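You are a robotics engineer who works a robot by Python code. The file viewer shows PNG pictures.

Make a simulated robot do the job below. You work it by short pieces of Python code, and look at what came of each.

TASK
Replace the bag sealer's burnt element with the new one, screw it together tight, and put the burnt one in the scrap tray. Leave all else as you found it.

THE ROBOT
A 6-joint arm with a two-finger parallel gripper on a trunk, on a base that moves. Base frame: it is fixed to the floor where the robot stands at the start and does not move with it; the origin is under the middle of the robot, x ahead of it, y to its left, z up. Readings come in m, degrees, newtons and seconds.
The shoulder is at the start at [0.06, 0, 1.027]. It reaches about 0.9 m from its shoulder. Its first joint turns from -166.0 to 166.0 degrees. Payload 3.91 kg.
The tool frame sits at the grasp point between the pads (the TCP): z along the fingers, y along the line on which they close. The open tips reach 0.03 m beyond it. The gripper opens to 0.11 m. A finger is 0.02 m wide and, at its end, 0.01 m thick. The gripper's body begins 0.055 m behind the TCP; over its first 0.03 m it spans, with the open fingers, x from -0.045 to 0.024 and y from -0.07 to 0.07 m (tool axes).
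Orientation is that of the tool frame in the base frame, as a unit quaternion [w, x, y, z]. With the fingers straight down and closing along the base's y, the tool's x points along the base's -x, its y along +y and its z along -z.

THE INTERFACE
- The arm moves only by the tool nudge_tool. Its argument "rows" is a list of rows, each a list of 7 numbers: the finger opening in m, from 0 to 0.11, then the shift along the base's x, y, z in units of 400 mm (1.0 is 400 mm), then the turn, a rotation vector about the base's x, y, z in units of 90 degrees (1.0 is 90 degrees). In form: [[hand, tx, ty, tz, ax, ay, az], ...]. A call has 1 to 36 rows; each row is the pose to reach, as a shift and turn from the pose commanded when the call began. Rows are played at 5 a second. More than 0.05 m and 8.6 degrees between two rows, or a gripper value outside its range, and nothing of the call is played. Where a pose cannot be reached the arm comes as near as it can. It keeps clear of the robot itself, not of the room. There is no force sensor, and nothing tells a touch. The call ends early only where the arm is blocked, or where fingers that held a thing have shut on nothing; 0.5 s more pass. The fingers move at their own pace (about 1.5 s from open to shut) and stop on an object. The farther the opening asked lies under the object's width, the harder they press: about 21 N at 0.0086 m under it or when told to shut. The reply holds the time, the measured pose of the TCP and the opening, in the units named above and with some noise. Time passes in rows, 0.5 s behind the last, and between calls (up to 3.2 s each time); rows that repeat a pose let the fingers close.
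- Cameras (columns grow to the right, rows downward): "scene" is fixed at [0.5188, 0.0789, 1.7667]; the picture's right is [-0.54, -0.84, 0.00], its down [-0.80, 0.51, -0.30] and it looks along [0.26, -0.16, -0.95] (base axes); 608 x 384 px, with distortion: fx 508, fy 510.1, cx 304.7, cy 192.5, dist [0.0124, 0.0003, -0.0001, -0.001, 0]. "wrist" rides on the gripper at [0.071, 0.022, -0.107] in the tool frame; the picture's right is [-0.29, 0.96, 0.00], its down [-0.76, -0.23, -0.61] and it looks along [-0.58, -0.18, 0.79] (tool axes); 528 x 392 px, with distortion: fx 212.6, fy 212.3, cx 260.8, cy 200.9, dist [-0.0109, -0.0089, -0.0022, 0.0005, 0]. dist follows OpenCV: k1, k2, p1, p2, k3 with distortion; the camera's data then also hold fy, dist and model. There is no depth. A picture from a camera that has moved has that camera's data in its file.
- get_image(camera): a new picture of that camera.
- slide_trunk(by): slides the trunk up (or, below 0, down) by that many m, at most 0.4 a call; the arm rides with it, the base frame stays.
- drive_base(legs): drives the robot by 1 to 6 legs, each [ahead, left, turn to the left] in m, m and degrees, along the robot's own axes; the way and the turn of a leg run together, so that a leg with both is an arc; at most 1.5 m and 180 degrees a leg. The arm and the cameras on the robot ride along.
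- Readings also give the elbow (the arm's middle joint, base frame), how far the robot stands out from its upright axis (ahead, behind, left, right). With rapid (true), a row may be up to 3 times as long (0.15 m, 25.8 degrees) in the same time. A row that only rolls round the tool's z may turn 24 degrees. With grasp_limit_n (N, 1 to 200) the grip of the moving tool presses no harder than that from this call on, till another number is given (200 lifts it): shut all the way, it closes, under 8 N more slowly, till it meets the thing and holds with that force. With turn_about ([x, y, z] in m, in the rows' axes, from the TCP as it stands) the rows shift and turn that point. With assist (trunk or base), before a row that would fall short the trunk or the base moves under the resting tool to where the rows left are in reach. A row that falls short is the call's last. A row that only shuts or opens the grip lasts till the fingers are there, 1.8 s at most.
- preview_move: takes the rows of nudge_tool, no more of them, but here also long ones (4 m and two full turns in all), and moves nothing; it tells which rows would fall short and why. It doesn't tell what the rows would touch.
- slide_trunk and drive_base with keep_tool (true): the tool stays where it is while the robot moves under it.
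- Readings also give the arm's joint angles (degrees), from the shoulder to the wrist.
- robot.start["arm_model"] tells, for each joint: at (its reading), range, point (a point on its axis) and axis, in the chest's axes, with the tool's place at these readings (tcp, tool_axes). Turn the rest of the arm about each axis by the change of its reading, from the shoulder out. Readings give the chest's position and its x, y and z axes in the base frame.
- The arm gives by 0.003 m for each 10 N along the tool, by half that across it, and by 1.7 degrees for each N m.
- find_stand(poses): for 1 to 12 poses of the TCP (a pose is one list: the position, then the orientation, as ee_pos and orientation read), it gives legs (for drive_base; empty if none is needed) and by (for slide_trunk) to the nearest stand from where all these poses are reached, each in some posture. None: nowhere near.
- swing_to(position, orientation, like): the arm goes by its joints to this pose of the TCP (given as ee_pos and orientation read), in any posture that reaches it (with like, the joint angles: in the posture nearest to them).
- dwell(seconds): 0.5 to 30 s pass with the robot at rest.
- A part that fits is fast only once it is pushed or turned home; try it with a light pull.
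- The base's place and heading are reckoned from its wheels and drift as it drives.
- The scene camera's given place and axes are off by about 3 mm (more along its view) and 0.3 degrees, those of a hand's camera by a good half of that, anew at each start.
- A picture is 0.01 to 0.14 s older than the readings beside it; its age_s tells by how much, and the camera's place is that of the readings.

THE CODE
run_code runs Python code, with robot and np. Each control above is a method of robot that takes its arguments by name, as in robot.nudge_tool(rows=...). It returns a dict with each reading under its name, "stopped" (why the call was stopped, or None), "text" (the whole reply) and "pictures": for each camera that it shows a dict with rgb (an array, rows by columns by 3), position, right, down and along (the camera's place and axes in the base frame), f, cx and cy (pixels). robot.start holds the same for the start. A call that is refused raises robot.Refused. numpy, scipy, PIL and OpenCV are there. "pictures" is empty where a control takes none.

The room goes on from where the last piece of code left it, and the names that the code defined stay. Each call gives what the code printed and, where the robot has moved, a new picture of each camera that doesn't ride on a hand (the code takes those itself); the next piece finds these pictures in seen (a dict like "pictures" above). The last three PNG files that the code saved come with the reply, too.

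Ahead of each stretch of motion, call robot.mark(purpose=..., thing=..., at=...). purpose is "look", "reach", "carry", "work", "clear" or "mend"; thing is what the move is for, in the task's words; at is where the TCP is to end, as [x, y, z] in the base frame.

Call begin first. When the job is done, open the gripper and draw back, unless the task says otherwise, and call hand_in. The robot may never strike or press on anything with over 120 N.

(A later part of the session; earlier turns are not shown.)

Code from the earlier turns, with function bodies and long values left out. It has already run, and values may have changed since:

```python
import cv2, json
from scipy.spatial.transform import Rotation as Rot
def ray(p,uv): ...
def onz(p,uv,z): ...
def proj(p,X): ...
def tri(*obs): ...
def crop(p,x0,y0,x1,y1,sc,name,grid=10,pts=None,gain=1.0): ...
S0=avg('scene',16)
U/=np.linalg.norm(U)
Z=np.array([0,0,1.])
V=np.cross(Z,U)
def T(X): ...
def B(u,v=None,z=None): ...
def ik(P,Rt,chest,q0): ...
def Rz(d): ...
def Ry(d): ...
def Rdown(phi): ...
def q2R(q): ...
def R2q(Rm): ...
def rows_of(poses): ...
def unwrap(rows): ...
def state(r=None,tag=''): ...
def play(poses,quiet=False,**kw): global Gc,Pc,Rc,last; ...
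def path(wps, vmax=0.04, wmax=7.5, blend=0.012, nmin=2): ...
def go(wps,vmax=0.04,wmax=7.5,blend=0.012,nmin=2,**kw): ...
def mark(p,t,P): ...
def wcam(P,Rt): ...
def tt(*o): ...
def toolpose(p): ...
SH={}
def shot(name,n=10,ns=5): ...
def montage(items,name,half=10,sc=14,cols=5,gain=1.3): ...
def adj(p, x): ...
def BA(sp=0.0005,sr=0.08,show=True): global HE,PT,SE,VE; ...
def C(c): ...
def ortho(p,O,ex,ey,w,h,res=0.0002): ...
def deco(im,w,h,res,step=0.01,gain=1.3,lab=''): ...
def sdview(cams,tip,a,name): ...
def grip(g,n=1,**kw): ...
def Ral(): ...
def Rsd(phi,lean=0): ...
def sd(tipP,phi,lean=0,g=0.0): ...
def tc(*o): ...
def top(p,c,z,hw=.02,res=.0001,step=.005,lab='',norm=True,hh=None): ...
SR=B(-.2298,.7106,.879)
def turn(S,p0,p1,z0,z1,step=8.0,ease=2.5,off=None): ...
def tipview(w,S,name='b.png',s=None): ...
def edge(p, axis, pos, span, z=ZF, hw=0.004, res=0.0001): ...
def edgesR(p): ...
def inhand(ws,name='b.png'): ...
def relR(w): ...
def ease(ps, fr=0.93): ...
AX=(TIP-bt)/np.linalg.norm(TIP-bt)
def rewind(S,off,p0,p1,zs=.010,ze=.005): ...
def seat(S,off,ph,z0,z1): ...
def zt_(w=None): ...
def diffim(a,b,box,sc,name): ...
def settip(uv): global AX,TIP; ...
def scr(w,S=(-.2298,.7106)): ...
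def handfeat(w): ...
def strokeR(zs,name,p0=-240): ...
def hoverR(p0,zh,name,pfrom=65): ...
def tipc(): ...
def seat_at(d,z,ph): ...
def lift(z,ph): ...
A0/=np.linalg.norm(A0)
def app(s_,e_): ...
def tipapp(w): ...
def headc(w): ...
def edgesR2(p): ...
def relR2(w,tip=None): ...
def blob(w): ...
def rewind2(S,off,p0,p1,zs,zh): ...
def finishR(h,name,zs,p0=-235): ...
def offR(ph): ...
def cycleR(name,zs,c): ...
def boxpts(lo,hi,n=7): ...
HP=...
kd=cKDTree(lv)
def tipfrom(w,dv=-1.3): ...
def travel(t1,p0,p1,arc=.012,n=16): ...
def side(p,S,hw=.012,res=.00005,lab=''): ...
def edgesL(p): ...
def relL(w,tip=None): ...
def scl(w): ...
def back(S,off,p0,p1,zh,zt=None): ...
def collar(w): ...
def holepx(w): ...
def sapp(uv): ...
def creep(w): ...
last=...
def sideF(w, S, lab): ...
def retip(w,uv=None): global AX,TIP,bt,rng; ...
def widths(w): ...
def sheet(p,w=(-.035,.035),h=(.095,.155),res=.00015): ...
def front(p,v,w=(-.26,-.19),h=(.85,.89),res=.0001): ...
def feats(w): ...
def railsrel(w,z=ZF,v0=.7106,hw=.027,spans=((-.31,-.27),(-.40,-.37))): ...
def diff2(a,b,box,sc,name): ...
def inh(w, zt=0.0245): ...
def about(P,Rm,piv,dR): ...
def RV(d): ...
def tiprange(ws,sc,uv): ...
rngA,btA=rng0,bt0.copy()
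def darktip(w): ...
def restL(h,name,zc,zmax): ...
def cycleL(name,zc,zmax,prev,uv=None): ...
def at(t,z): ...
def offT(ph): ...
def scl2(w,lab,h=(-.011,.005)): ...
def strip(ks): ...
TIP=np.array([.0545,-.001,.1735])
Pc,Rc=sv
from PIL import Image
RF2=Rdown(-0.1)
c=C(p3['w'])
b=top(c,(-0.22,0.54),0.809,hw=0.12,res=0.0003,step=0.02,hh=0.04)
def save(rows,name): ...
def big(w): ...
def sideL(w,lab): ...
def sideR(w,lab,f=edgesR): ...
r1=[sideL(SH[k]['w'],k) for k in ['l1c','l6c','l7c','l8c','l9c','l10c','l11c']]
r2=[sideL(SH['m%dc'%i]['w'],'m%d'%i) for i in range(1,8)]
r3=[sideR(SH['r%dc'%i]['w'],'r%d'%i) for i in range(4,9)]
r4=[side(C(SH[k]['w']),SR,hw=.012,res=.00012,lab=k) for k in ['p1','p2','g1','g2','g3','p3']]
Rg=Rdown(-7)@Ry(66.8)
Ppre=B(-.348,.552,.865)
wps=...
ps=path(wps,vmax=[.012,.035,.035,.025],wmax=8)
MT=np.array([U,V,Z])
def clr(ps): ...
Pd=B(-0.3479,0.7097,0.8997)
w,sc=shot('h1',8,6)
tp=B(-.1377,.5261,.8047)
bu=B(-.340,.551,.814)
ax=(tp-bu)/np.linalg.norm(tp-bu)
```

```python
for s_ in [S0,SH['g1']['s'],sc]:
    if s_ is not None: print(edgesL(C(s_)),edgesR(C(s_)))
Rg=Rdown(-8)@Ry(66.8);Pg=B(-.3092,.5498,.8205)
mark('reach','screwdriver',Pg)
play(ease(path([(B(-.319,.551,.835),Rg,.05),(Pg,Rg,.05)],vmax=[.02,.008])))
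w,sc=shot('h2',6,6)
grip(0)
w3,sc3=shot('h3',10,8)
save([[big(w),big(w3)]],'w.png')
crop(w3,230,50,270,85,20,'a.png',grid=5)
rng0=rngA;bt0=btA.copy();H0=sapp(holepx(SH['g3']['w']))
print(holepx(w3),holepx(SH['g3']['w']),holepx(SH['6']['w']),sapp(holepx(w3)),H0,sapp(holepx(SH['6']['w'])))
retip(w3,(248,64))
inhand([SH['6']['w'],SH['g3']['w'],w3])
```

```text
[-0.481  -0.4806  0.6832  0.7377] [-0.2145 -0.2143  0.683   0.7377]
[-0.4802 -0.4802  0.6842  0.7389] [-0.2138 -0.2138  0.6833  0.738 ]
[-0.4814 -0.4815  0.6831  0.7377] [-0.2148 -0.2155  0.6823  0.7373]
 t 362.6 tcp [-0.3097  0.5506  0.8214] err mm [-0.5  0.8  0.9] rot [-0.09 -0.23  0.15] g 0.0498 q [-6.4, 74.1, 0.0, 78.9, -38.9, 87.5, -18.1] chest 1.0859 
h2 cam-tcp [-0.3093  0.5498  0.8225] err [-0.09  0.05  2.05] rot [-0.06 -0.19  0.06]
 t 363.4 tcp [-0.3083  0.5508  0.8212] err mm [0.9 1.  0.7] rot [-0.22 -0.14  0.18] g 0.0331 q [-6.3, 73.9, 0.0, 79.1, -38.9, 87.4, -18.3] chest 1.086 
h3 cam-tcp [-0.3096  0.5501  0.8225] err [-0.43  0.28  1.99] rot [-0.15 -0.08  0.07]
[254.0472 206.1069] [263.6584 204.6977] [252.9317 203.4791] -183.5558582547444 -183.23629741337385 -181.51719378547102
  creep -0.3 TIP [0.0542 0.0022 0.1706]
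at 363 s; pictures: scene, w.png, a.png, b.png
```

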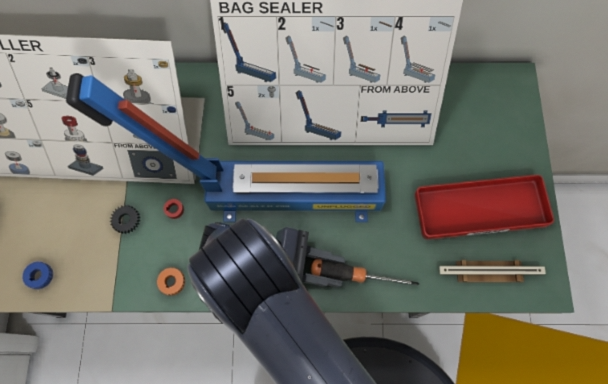

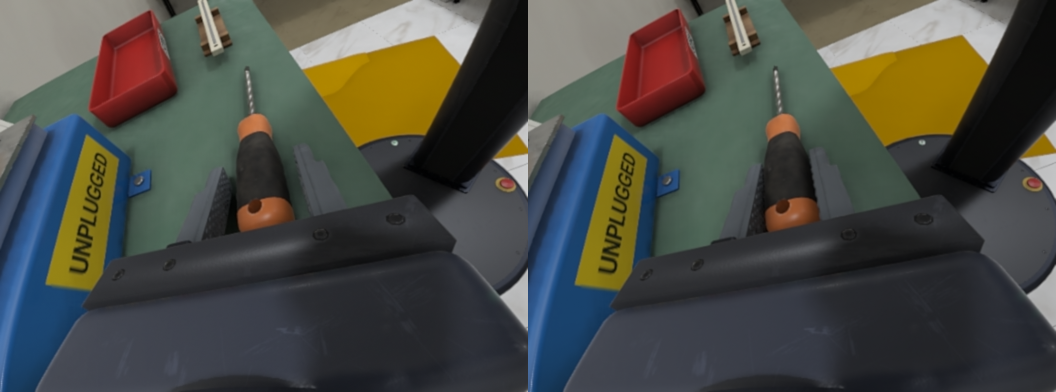

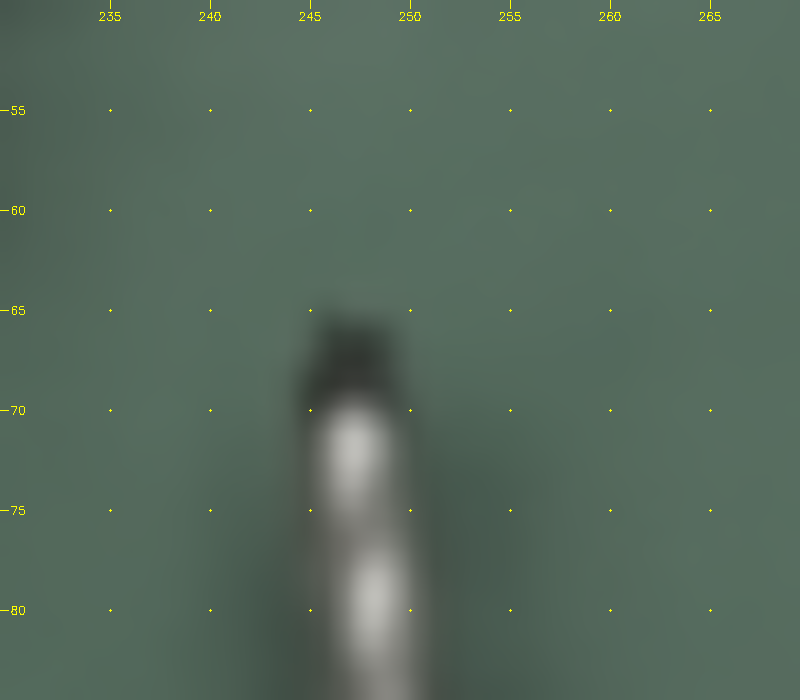

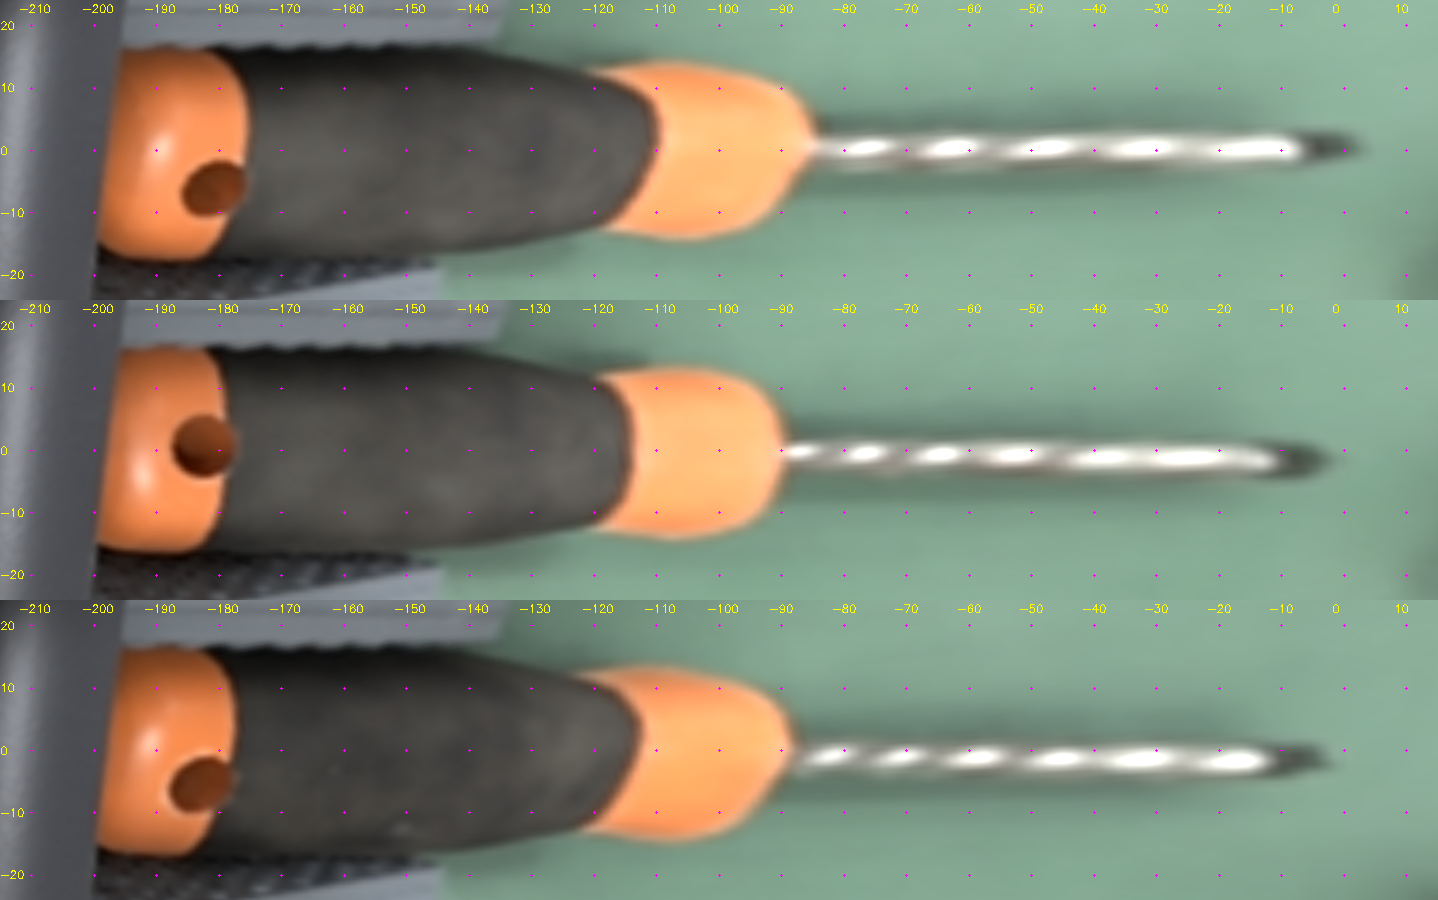

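```python
rng0=0.2770;H0=sapp(holepx(w3));bt0=btA-A0*.0013
retip(w3,(247.2,65.3));print(AX)
def ss(a,a0,a1):
    x=np.clip((a-a0)/(a1-a0),0,1);return x*x*(3-2*x)
def tr(a,a0,a1,e=.2):
    x=np.clip((a-a0)/(a1-a0),0,1);v=1/(1-e)
    return float(np.where(x<e,v*x*x/(2*e),np.where(x>1-e,1-v*(1-x)**2/(2*e),v*(x-e/2))))
def upright(tip1,ph1,n=22,ph0=-8):
    # from lying grasp to upright over tip1
    ax=Rc@AX;l0=np.degrees(np.arccos(-ax[2]));Rres=Rot.from_matrix(Rsd(ph0,l0).T@Rc).as_rotvec()
    P0=Pc.copy();P3=sd(tip1,ph1)[0];out=[]
    for i in range(1,n+1):
        a=i/n;ln=l0*(1-tr(a,.08,.6,.3));ph=ph0+(ph1-ph0)*tr(a,.3,.97)
        Rm=Rsd(ph,ln)@Rot.from_rotvec(Rres*(1-ss(a,0,.5))).as_matrix()
        P=P0+(P3-P0)*np.array([1,1,0])*ss(a,.12,.9)+Z*((P3-P0)[2]+.022)*tr(a,0,.52,.3)-Z*.022*ss(a,.75,1)
        out.append((P,Rm,0.))
    return out
def show(ps):
    p0=(Pc,Rc)
    for P,Rm,g in ps:
        print(T(P),'tip',T(P+Rm@TIP),'d',round(np.linalg.norm(P-p0[0]),3),round(np.degrees(Rot.from_matrix(Rm@p0[1].T).magnitude()),1));p0=(P,Rm)
    print('lever',clr(ps))
ps=upright(SR+offR(-235)+Z*.012,-235)
show(ps)
print(robot.preview_move(rows=unwrap(rows_of(ps)))['text'][:400])
```

```text
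creep 0.0 TIP [0.0533 0.001  0.1694]
[0.3462 0.0132 0.9381]
[-0.3092  0.5498  0.8254] tip [-0.1343  0.5243  0.8077] d 0.005 0.0
[-0.3092  0.5498  0.8401] tip [-0.1343  0.5244  0.8221] d 0.015 0.1
[-0.3091  0.55    0.8647] tip [-0.1351  0.525   0.8395] d 0.025 2.3
[-0.3079  0.5528  0.8975] tip [-0.137   0.5285  0.8555] d 0.033 5.5
[-0.3053  0.5584  0.9312] tip [-0.1427  0.5356  0.8636] d 0.034 8.7
[-0.3017  0.5665  0.9649] tip [-0.1544  0.5462  0.8677] d 0.035 10.8
[-0.2971  0.5767  0.9986] tip [-0.1708  0.5584  0.8751] d 0.035 10.9
[-0.2918  0.5885  1.0323] tip [-0.1927  0.564   0.887 ] d 0.036 12.3
[-0.2859  0.6016  1.0612] tip [-0.2204  0.5698  0.8992] d 0.032 16.5
[-0.2796  0.6156  1.0802] tip [-0.2495  0.5873  0.9075] d 0.024 21.2
[-0.2731  0.6301  1.0894] tip [-0.2653  0.6171  0.9125] d 0.018 21.0
[-0.2666  0.6447  1.0904] tip [-0.2654  0.6464  0.9128] d 0.016 20.0
[-0.2602  0.6589  1.0904] tip [-0.2569  0.6669  0.913 ] d 0.016 19.4
[-0.2541  0.6725  1.0904] tip [-0.2483  0.6791  0.913 ] d 0.015 19.3
[-0.2485  0.6849  1.0904] tip [-0.2409  0.6893  0.913 ] d 0.014 19.3
[-0.2435  0.6959  1.0904] tip [-0.235   0.6975  0.913 ] d 0.012 19.3
[-0.2395  0.705   1.0899] tip [-0.2308  0.7036  0.9125] d 0.01 19.3
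[-0.2364  0.7117  1.0864] tip [-0.2287  0.7076  0.909 ] d 0.008 19.3
[-0.2346  0.7158  1.0809] tip [-0.2286  0.7095  0.9035] d 0.007 18.0
[-0.2341  0.7168  1.075 ] tip [-0.2295  0.7094  0.8976] d 0.006 12.0
[-0.2341  0.7168  1.0703] tip [-0.2302  0.709   0.8929] d 0.005 5.5
[-0.2341  0.7168  1.0684] tip [-0.2303  0.709   0.891 ] d 0.002 0.4
lever 0.0664
every row is in reach
at 363 s; pictures: scene
```

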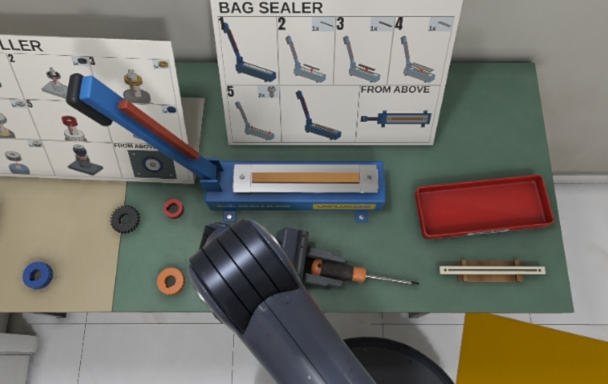

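```python
mark('mend','right screw',ps[-1][0])
play(ps,rapid=True)
w,sc=shot('n1h',10,10)
print(darktip(w),holepx(w));retip(w)
relR2(w,tipfrom(w));relR2(w)
tipview(w,SR,'b.png',sc)
def tv(k):
    w_=SH[k]['w'];im=w_['rgb'][40:85,225:275];return cv2.resize(np.clip(im*1.3,0,255).astype(np.uint8),None,fx=6,fy=6,interpolation=cv2.INTER_CUBIC)
save([[tv(k) for k in ['r7h','r7a','r8h','r8a']],[tv('n1h')]],'a.png')
```

```text
t 368.1 tcp [-0.2323  0.7178  1.0695] err mm [1.8 0.9 1.1] rot [-0.24 -0.27 -0.05] g 0.0331 q [25.5, 46.9, 0.0, 54.4, -8.8, 97.2, 152.4] chest 1.088 
n1h cam-tcp [-0.2334  0.7185  1.0696] err [0.74 1.66 1.17] rot [-0.24 -0.15 -0.04]
[247.1339  67.4964] [253.8127 206.0006]
  creep 0.1 TIP [0.0536 0.0007 0.1695]
  shift [-0.5 -1.7  0. ] tip-screw [ 1.2  0.2 13.5]
  shift [-0.5 -1.7  0. ] tip-screw [ 0.8  1.1 13.1]
tip-screw mm [ 0.33 -0.63 13.07]
at 368 s; pictures: scene, b.png, c.png, a.png
```

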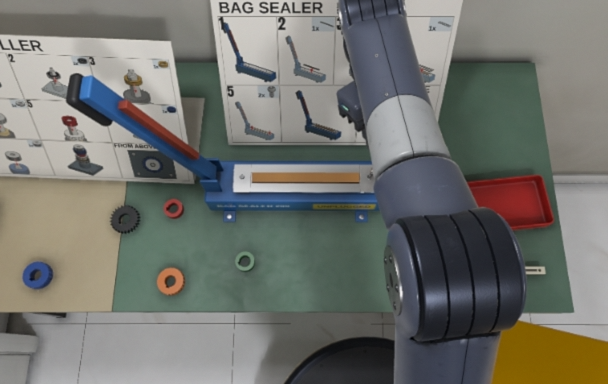

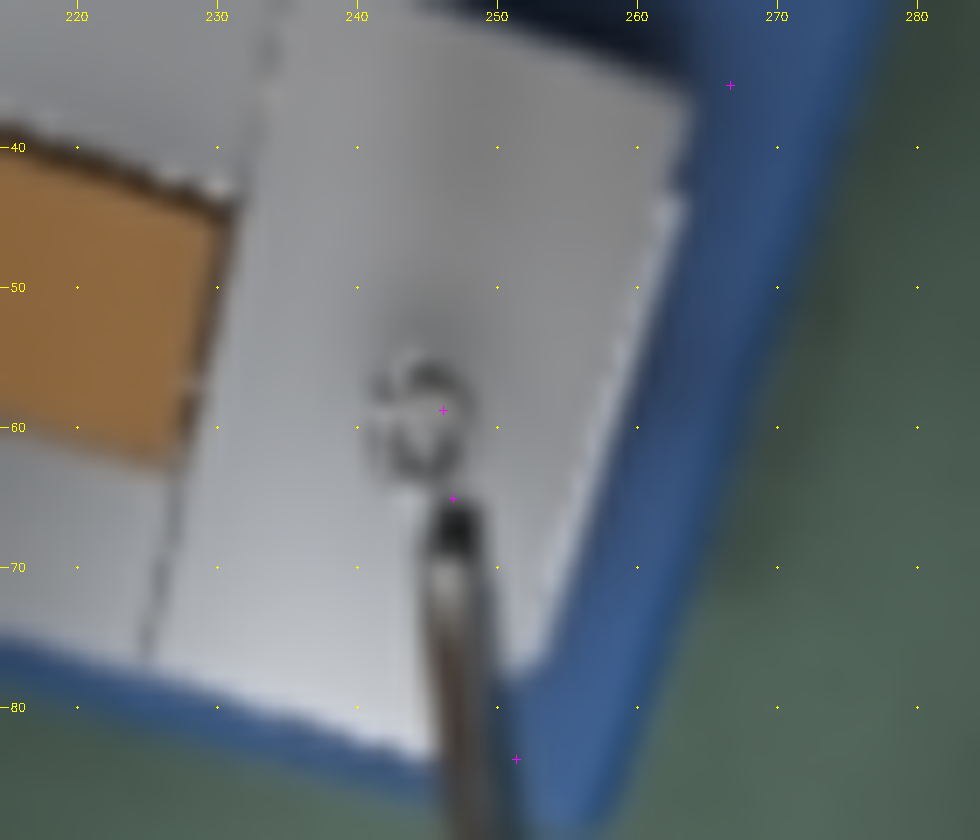

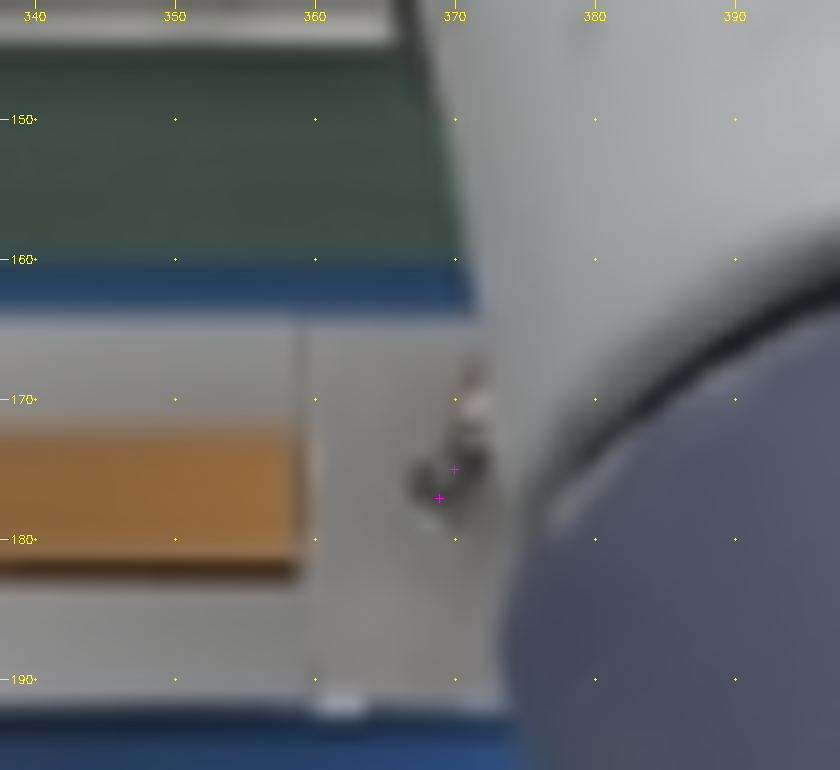

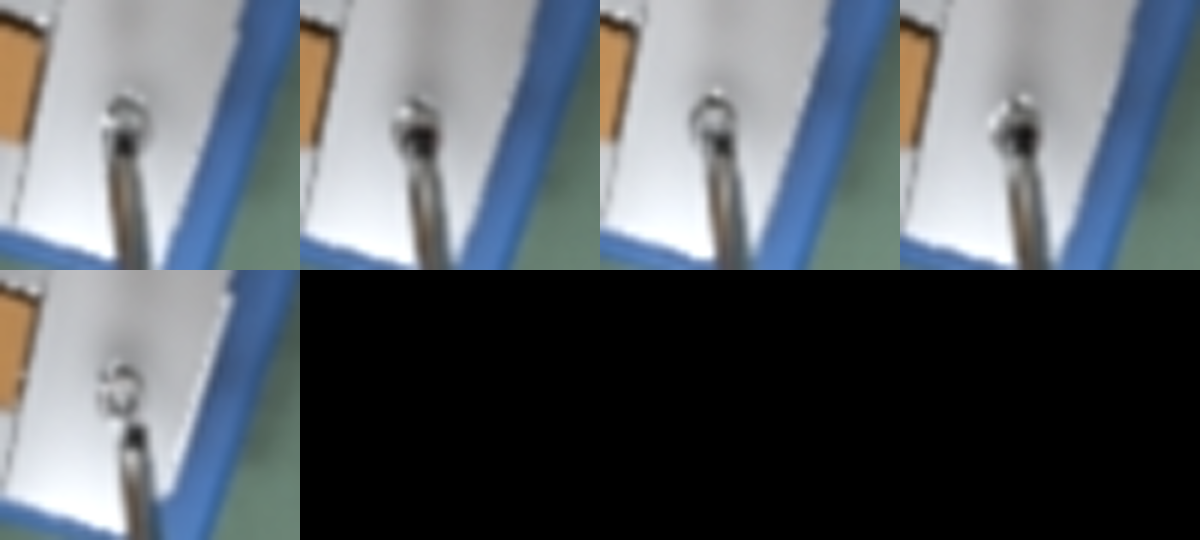

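```python
cw,cs_=C(w),C(sc)
hw_=T(onz(cw,(244.5,59.7),.8827));tw=T(onz(cw,(247.0,65.8),.892))
print('wrist',hw_,tw,(tw-hw_)*1000)
hs=T(onz(cs_,(368.8,176.8),.8827));ts=T(onz(cs_,(371.2,174.4),.896));print('scene',hs,ts,(ts-hs)*1000)
X1,e1=tri((cw,(244.5,59.7)),(cs_,(368.8,176.8)));X2,e2=tri((cw,(247.13,67.5)),(cs_,(371.2,174.4)));print(T(X1),e1,T(X2),e2,T(X2-X1)*1000)
```

```text
wrist [-0.2319  0.7107  0.8827] [-0.2291  0.7093  0.892 ] [ 2.7816 -1.3803  9.3   ]
scene [-0.2304  0.7098  0.8827] [-0.2276  0.7097  0.896 ] [ 2.793  -0.0947 13.3   ]
[-0.231   0.7102  0.8815] [0.0007, 0.0007] [-0.2285  0.7095  0.8964] [0.0008, 0.0008] [ 2.5089 -0.6662 14.8382]
at 368 s; pictures: none, as the robot has not moved
```

```python
seat_at(B(-.0023,.0004,0),-.0005,-235)
a,sc=shot('n1a',8,6);print(zt_(a));relR2(a,tipfrom(a))
save([[tv(k) for k in ['r7a','r8a','n1h','n1a']]],'a.png')
```

```text
n1a cam-tcp [-0.2361  0.718   1.0589] err [0.59 0.7  2.83] rot [-0.13 -0.58  0.07]
[2.8 2.4 4.2]
  shift [-0.3 -2.   0. ] tip-screw [-0.1  0.6  2.7]
at 369 s; pictures: scene, a.png
```

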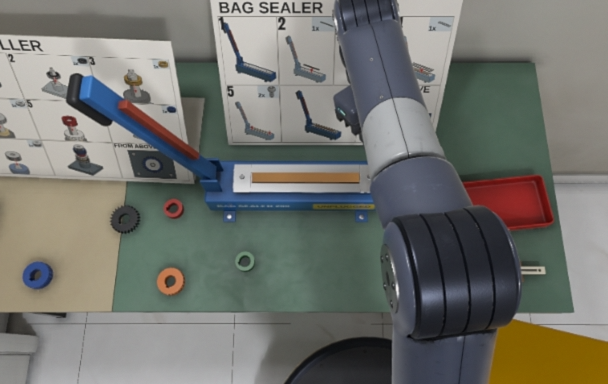

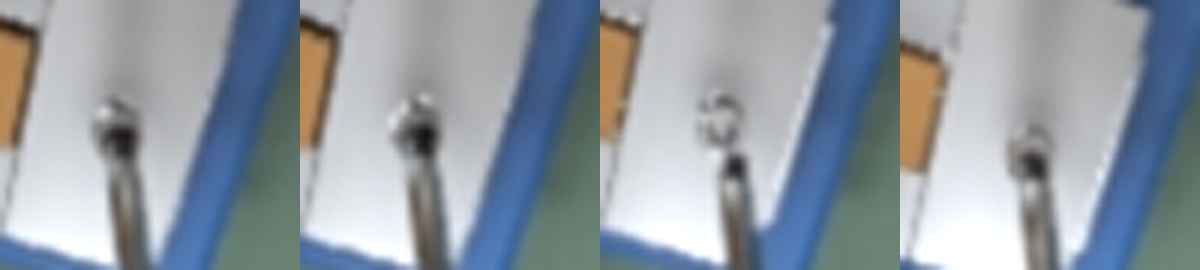

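```python
def offR2(ph): return offR(ph)+B(np.interp(ph,[-235,-115,-35],[-.0012,-.0006,0]),.0003,0)
mark('mend','right screw',sd(SR,65)[0])
play(ease(turn(SR,-235,65,-.0008,-.0004,step=9.4,off=offR2),.8),rapid=True)
b,_=shot('n1b',10,0);print('end z',zt_(b),holepx(b),darktip(b));relR(b)
lift(.017,65);c,sc=shot('n1c',12,12);relR(c)
save([[tv(k) for k in ['r7b','r8b','n1a','n1b']],[tv(k) for k in ['r6c','r7c','r8c','n1c']],[scr(SH[k]['w']) for k in ['r7c','r8c','n1c']]],'a.png')
```

```text
time: 375.1
ee_pos: [0.7219, -0.1944, 1.0572]
orientation: [0.142, -0.603, 0.778, 0.104]
gripper_width: 0.0005
joint angles: [37.9, 39.9, 0.0, 68.4, 19.2, 79.9, -117.9]
elbow: [0.4547, -0.0756, 1.3862]
joints allow a turn about the tool's z of: [290.0, -50.0]
trunk travel left (down, up): [-0.527, 0.063]
robot x, y, heading: [0.2281, 0.057, 0.3]
stands out: [0.546, 0.296, 0.296, 0.384]
chest position: [0.2288, 0.0553, 1.088]
chest axes: [[1.0, 0.0042, -0.0008], [-0.0042, 1.0, 0.0003], [0.0008, -0.0003, 1.0]]
stopped in row 29: the held thing left the tool; the commanded pose is now the measured one
Traceback (most recent call last):
  File "code100", line 3, in <module>
    play(ease(turn(SR,-235,65,-.0008,-.0004,step=9.4,off=offR2),.8),rapid=True)
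    ~~~~^^^^^^^^^^^^^^^^^^^^^^^^^^^^^^^^^^^^^^^^^^^^^^^^^^^^^^^^^^^^^^^^^^^^^^^
  File "code7", line 27, in play
    print(r['text']);raise RuntimeError('stopped')
                     ^^^^^^^^^^^^^^^^^^^^^^^^^^^^^
RuntimeError: stopped
at 375 s; pictures: scene
```

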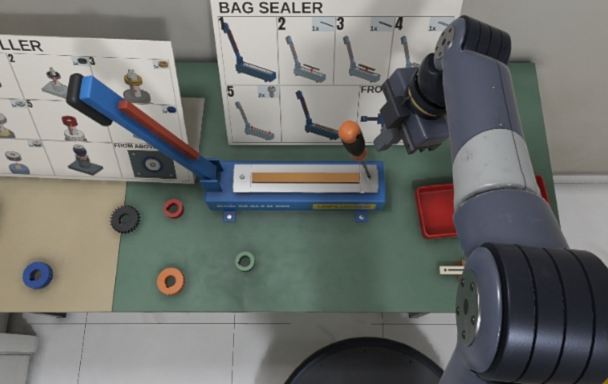

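```python
Pc=np.array(last['ee_pos']);Rc=q2R(last['orientation']);Gc=0.
print(T(Pc))
s1=robot.get_image(camera='scene');print(s1['text'][:200])
w,sc=shot('x1',8,10)
Image.fromarray(big(w)).resize((1056,784),Image.LANCZOS).save('w.png')
crop(sc,320,60,460,210,7,'s.png')
diffim(s1['pictures']['scene'],sc,(320,100,400,200),4,'d.png')
```

```text
[-0.2223  0.7138  1.0572]
taken
x1 cam-tcp [-0.2225  0.7116  1.0596] err [-0.21 -2.16  2.39] rot [ 0.05  0.17 -0.18]
at 375 s; pictures: w.png, s.png, d.png
```

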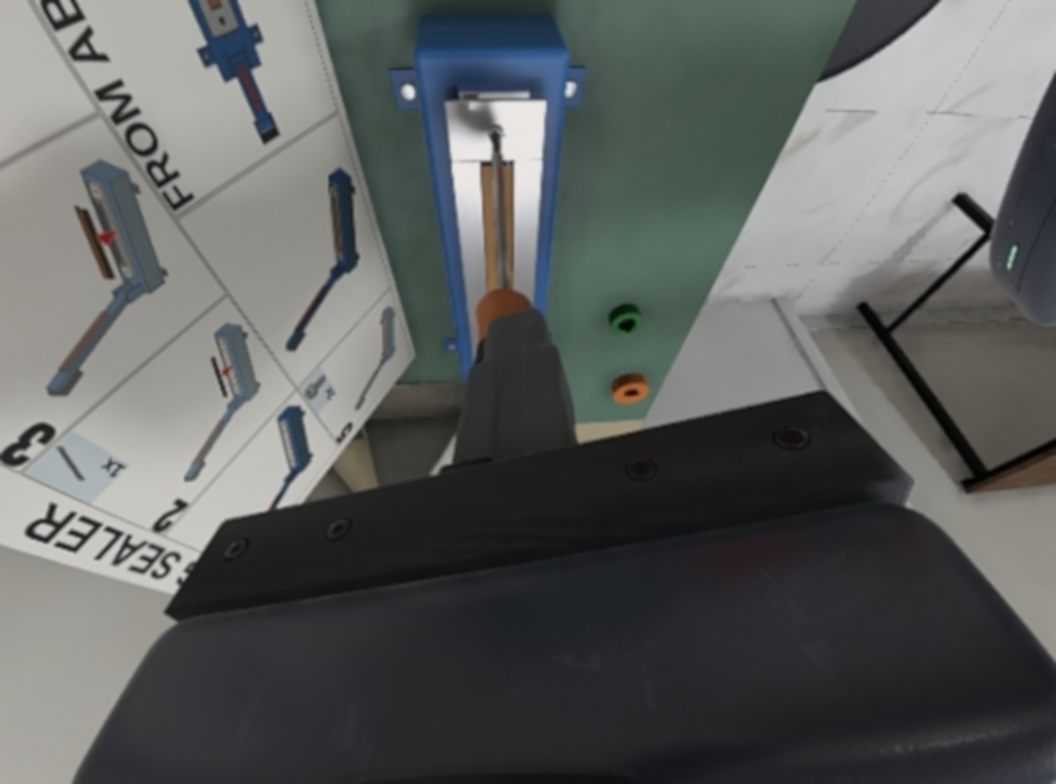

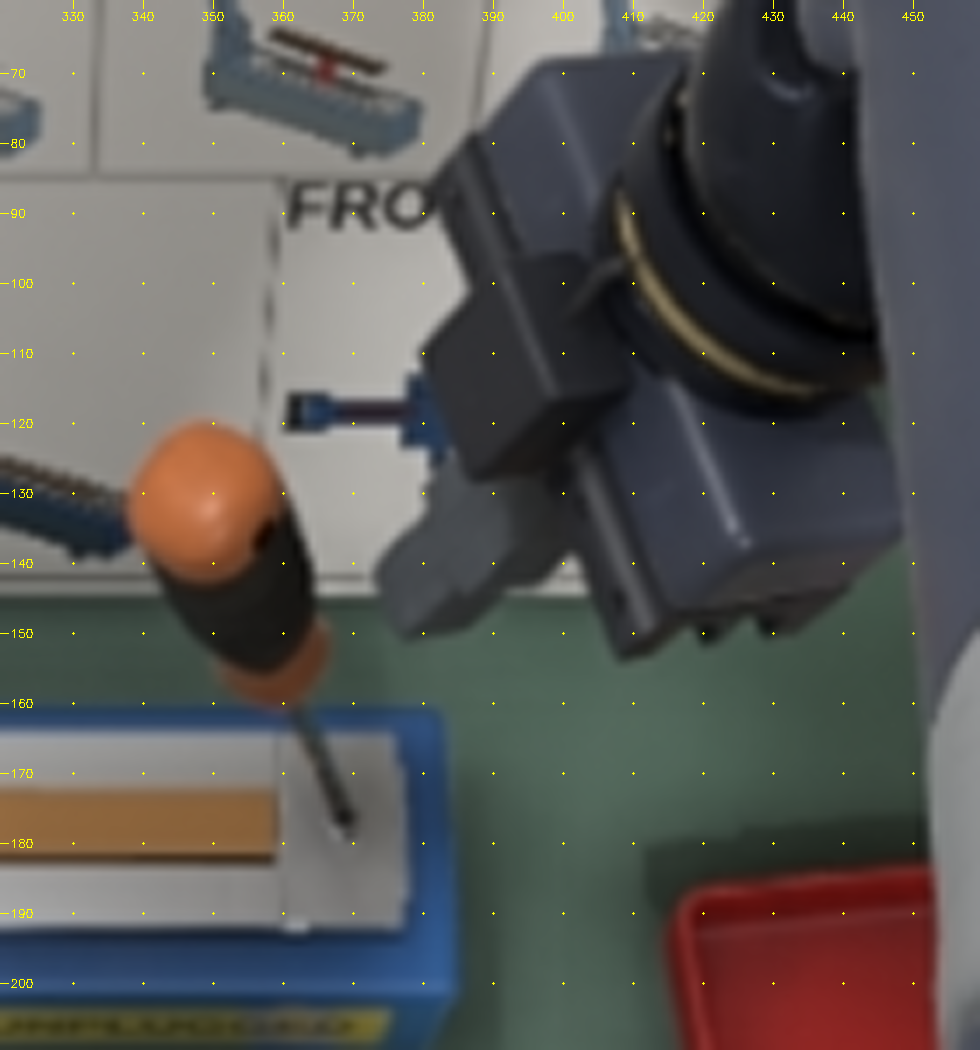

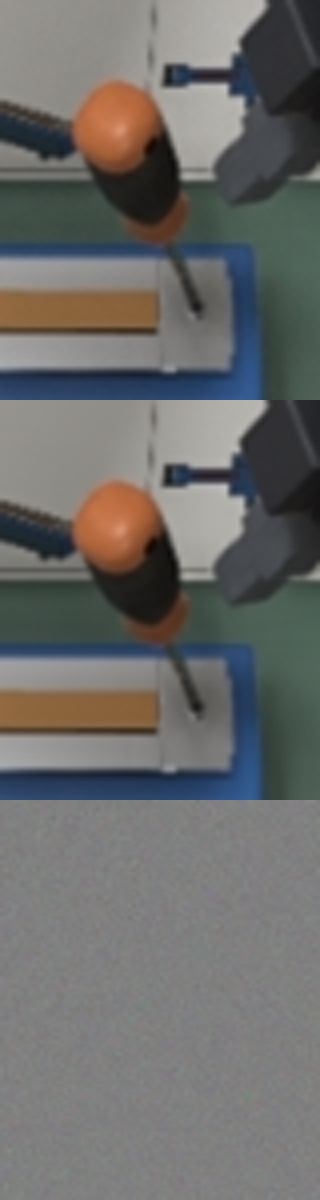

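```python
cw,cs_=C(w),C(sc)
tipX,e=tri((cw,(247.7,66.3)),(cs_,(368.9,177.0)));print(T(tipX),e)
tipX=B(-.2306,.7103,.882)
def plane(c,a,b):
    o,d1=ray(c,a);o,d2=ray(c,b);n=np.cross(d1,d2);return n/np.linalg.norm(n)
o,d=ray(cs_,(348.7,130.6))
for L in (.185,.19,.195):
    b_=(o-tipX)@d;cc=(o-tipX)@(o-tipX)-L*L;t=-b_-np.sqrt(b_*b_-cc);X=o+d*t;print(L,T(X),T((tipX-X)/L))
n1=plane(cw,(247.7,66.3),(251.7,145));n2=plane(cs_,(368.9,177),(348.7,130.6));a_=np.cross(n1,n2);a_/=np.linalg.norm(a_);a_*=-np.sign(a_[2]);print('planes',T(a_),np.degrees(np.arccos(n1@n2)))
L=.19;b_=(o-tipX)@d;cc=(o-tipX)@(o-tipX)-L*L;X=o+d*(-b_-np.sqrt(b_*b_-cc));axX=(tipX-X)/L
sdview([cw,cs_],tipX,axX,'a.png')
crop(w,225,40,275,90,16,'b.png')
print(edgesR(cs_),edgesL(cs_))
```

```text
[-0.2308  0.709   0.8852] [0.0005, 0.0005]
0.185 [-0.2815  0.7213  1.0595] [ 0.275  -0.0594 -0.9596]
0.19 [-0.282   0.7189  1.0647] [ 0.2703 -0.0453 -0.9617]
0.195 [-0.2824  0.7165  1.0699] [ 0.2658 -0.032  -0.9635]
planes [ 0.2634 -0.0219 -0.9644] 72.56020833896373
[-0.2148 -0.2151  0.6824  0.7372] [-0.4814 -0.4815  0.6832  0.7377]
at 375 s; pictures: a.png, b.png
```

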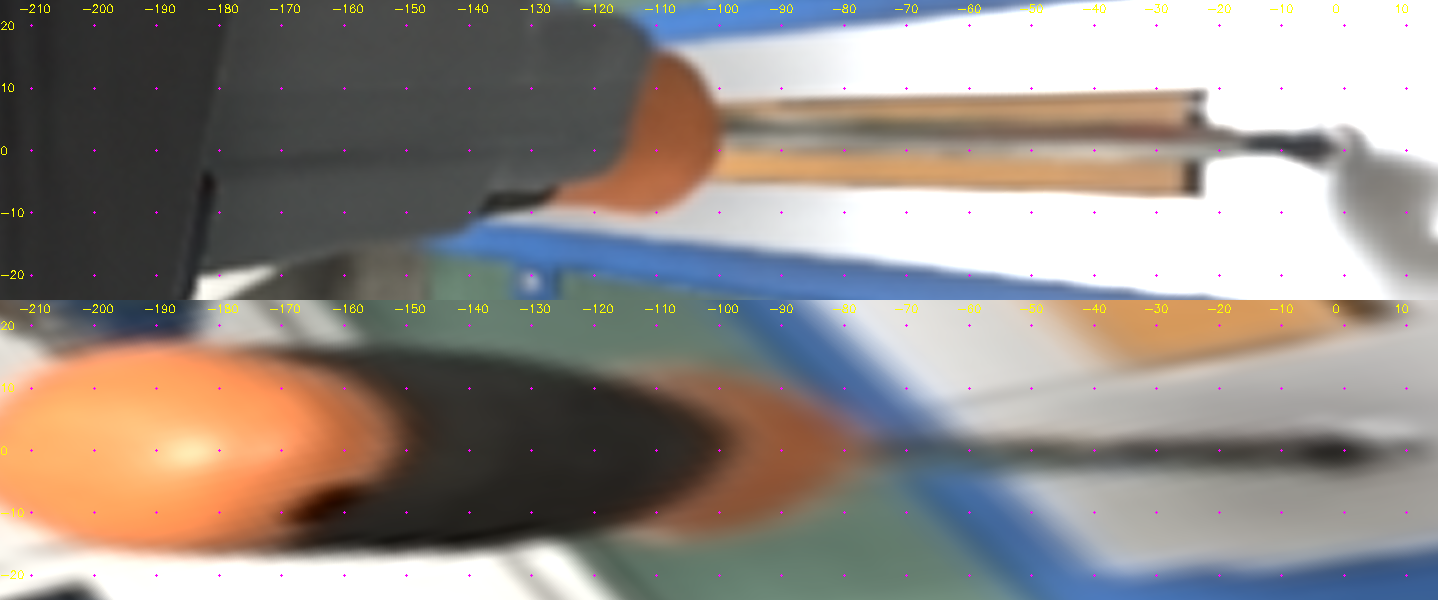

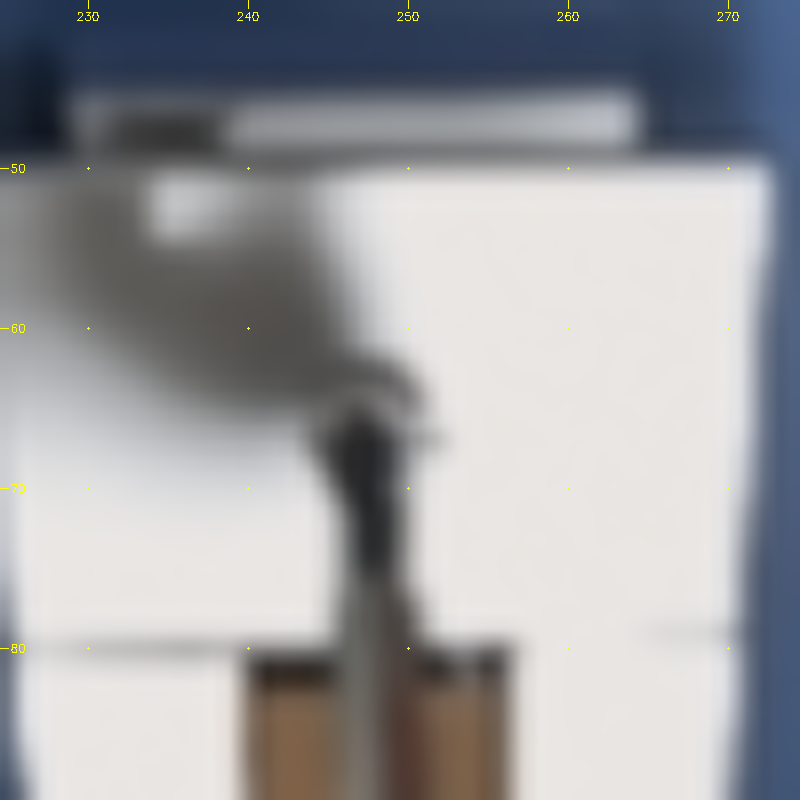

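```python
axX=B(.264,-.026,-.964);axX/=np.linalg.norm(axX)
TIP=np.array([.0530,0.,.1685]);AX=np.array([.346,.003,.938]);AX/=np.linalg.norm(AX)
xz=T(Rc[:,0]);phx=np.degrees(np.arctan2(xz[1],xz[0]));print(phx)
cr_=np.cross(-Z,axX);Rl=Rot.from_rotvec(cr_/np.linalg.norm(cr_)*np.arccos(-axX[2]))
RX=Rl.as_matrix()@Rsd(phx);PX=tipX-RX@TIP;print(T(PX))
mark('mend','screwdriver',PX)
grip(.056,quiet=True)
play(ease(path([(PX,RX,.056)],vmax=.012,wmax=4)))
w,sc=shot('x2',8,8)
Image.fromarray(big(w)).resize((1056,784),Image.LANCZOS).save('w.png')
inhand([w3,w]);sdview([C(w),C(sc)],tipX,axX,'a.png')
```

```text
18.029913579141574
[-0.2691  0.7171  1.0542]
 t 377.9 tcp [-0.2682  0.7154  1.0546] err mm [ 0.9 -1.7  0.4] rot [ 0.16  0.31 -0.35] g 0.056 q [27.1, 40.9, 0.0, 65.5, 5.2, 80.4, -102.4] chest 1.088 
x2 cam-tcp [-0.268   0.7156  1.0554] err [ 1.13 -1.44  1.16] rot [ 0.23  0.3  -0.32]
at 378 s; pictures: scene, w.png, b.png, a.png
```

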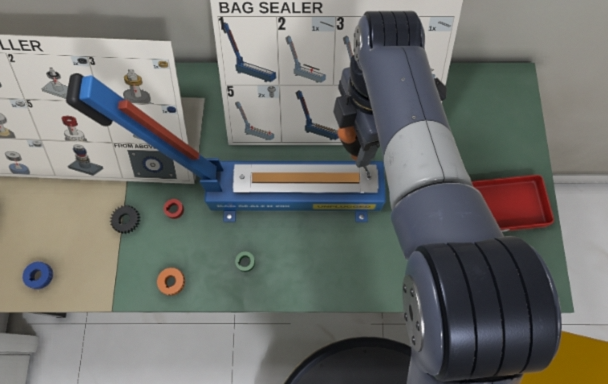

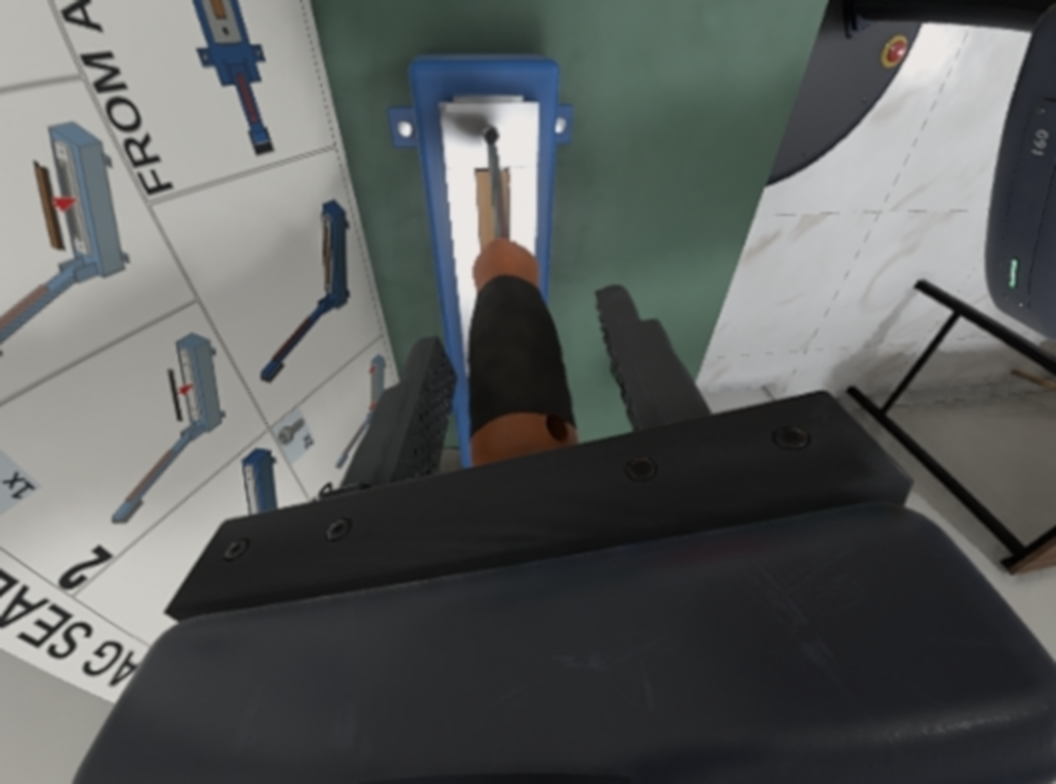

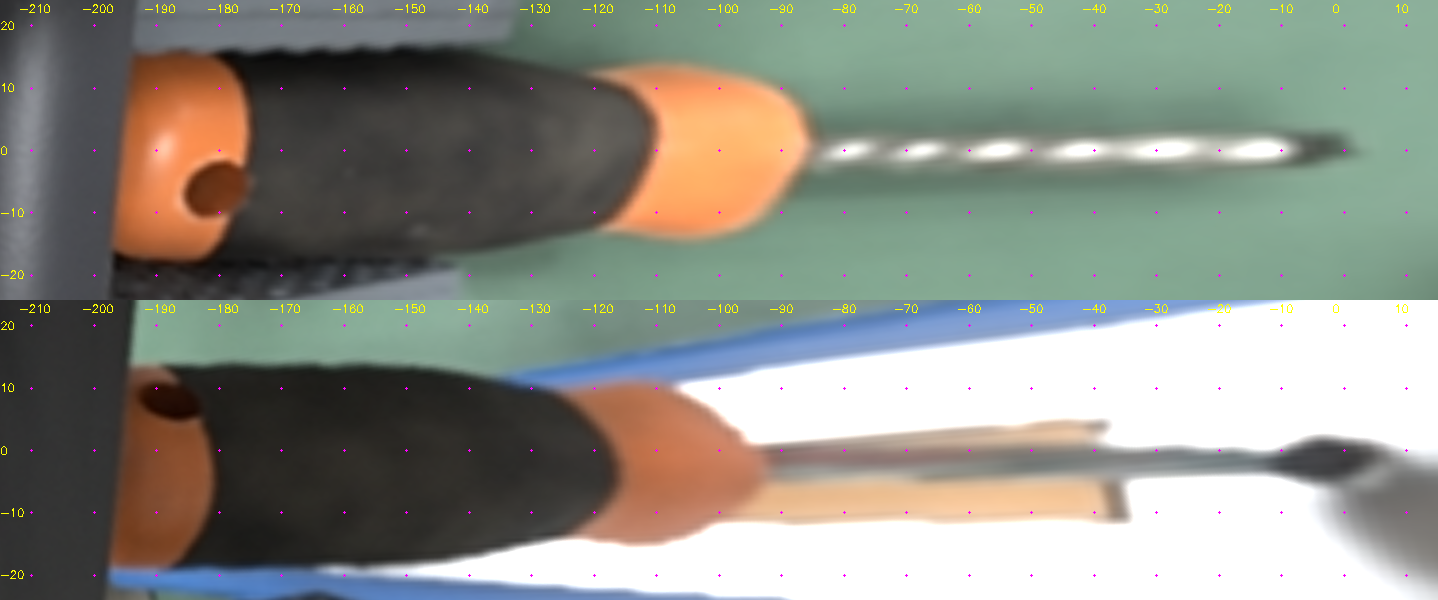

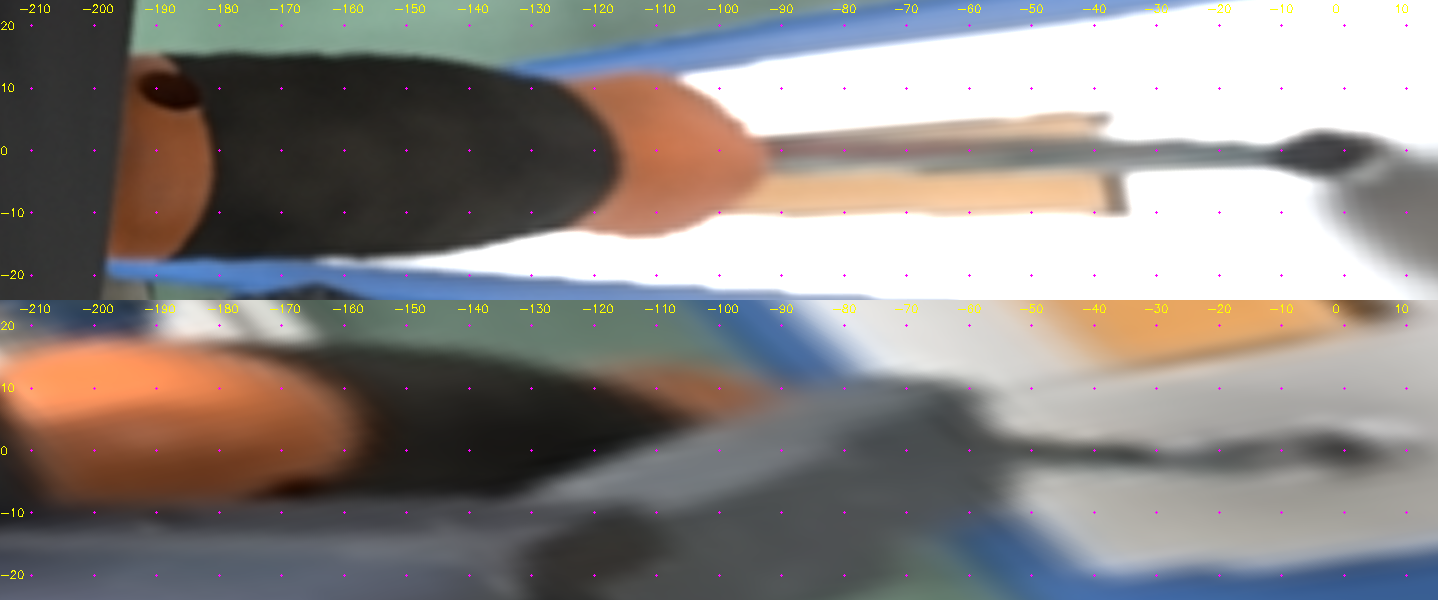

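```python
def fpts(w_,g):
    P,Rt=toolpose(w_)
    return [P+Rt@np.array([x,s*(g/2+t),z]) for x in(-.01,.01) for s in(-1,1) for t in(0,.01) for z in(.03,.015)]
s1_=SH['x1']['s']
crop(s1_,330,110,410,190,11,'a.png',pts=proj(C(s1_),fpts(SH['x1']['w'],0)+[tipX-axX*.19,tipX]),gain=1.6)
crop(sc,320,100,400,185,11,'b.png',pts=proj(C(sc),fpts(w,.056)+[tipX-axX*.19,tipX]),gain=1.6)
def tv2(w_): return cv2.resize(np.clip(w_['rgb'][50:240,205:320]*1.5,0,255).astype(np.uint8),None,fx=5,fy=5,interpolation=cv2.INTER_CUBIC)
save([[tv2(SH['n1a']['w']),tv2(w)]],'c.png')
```

```text
at 378 s; pictures: a.png, b.png, c.png
```

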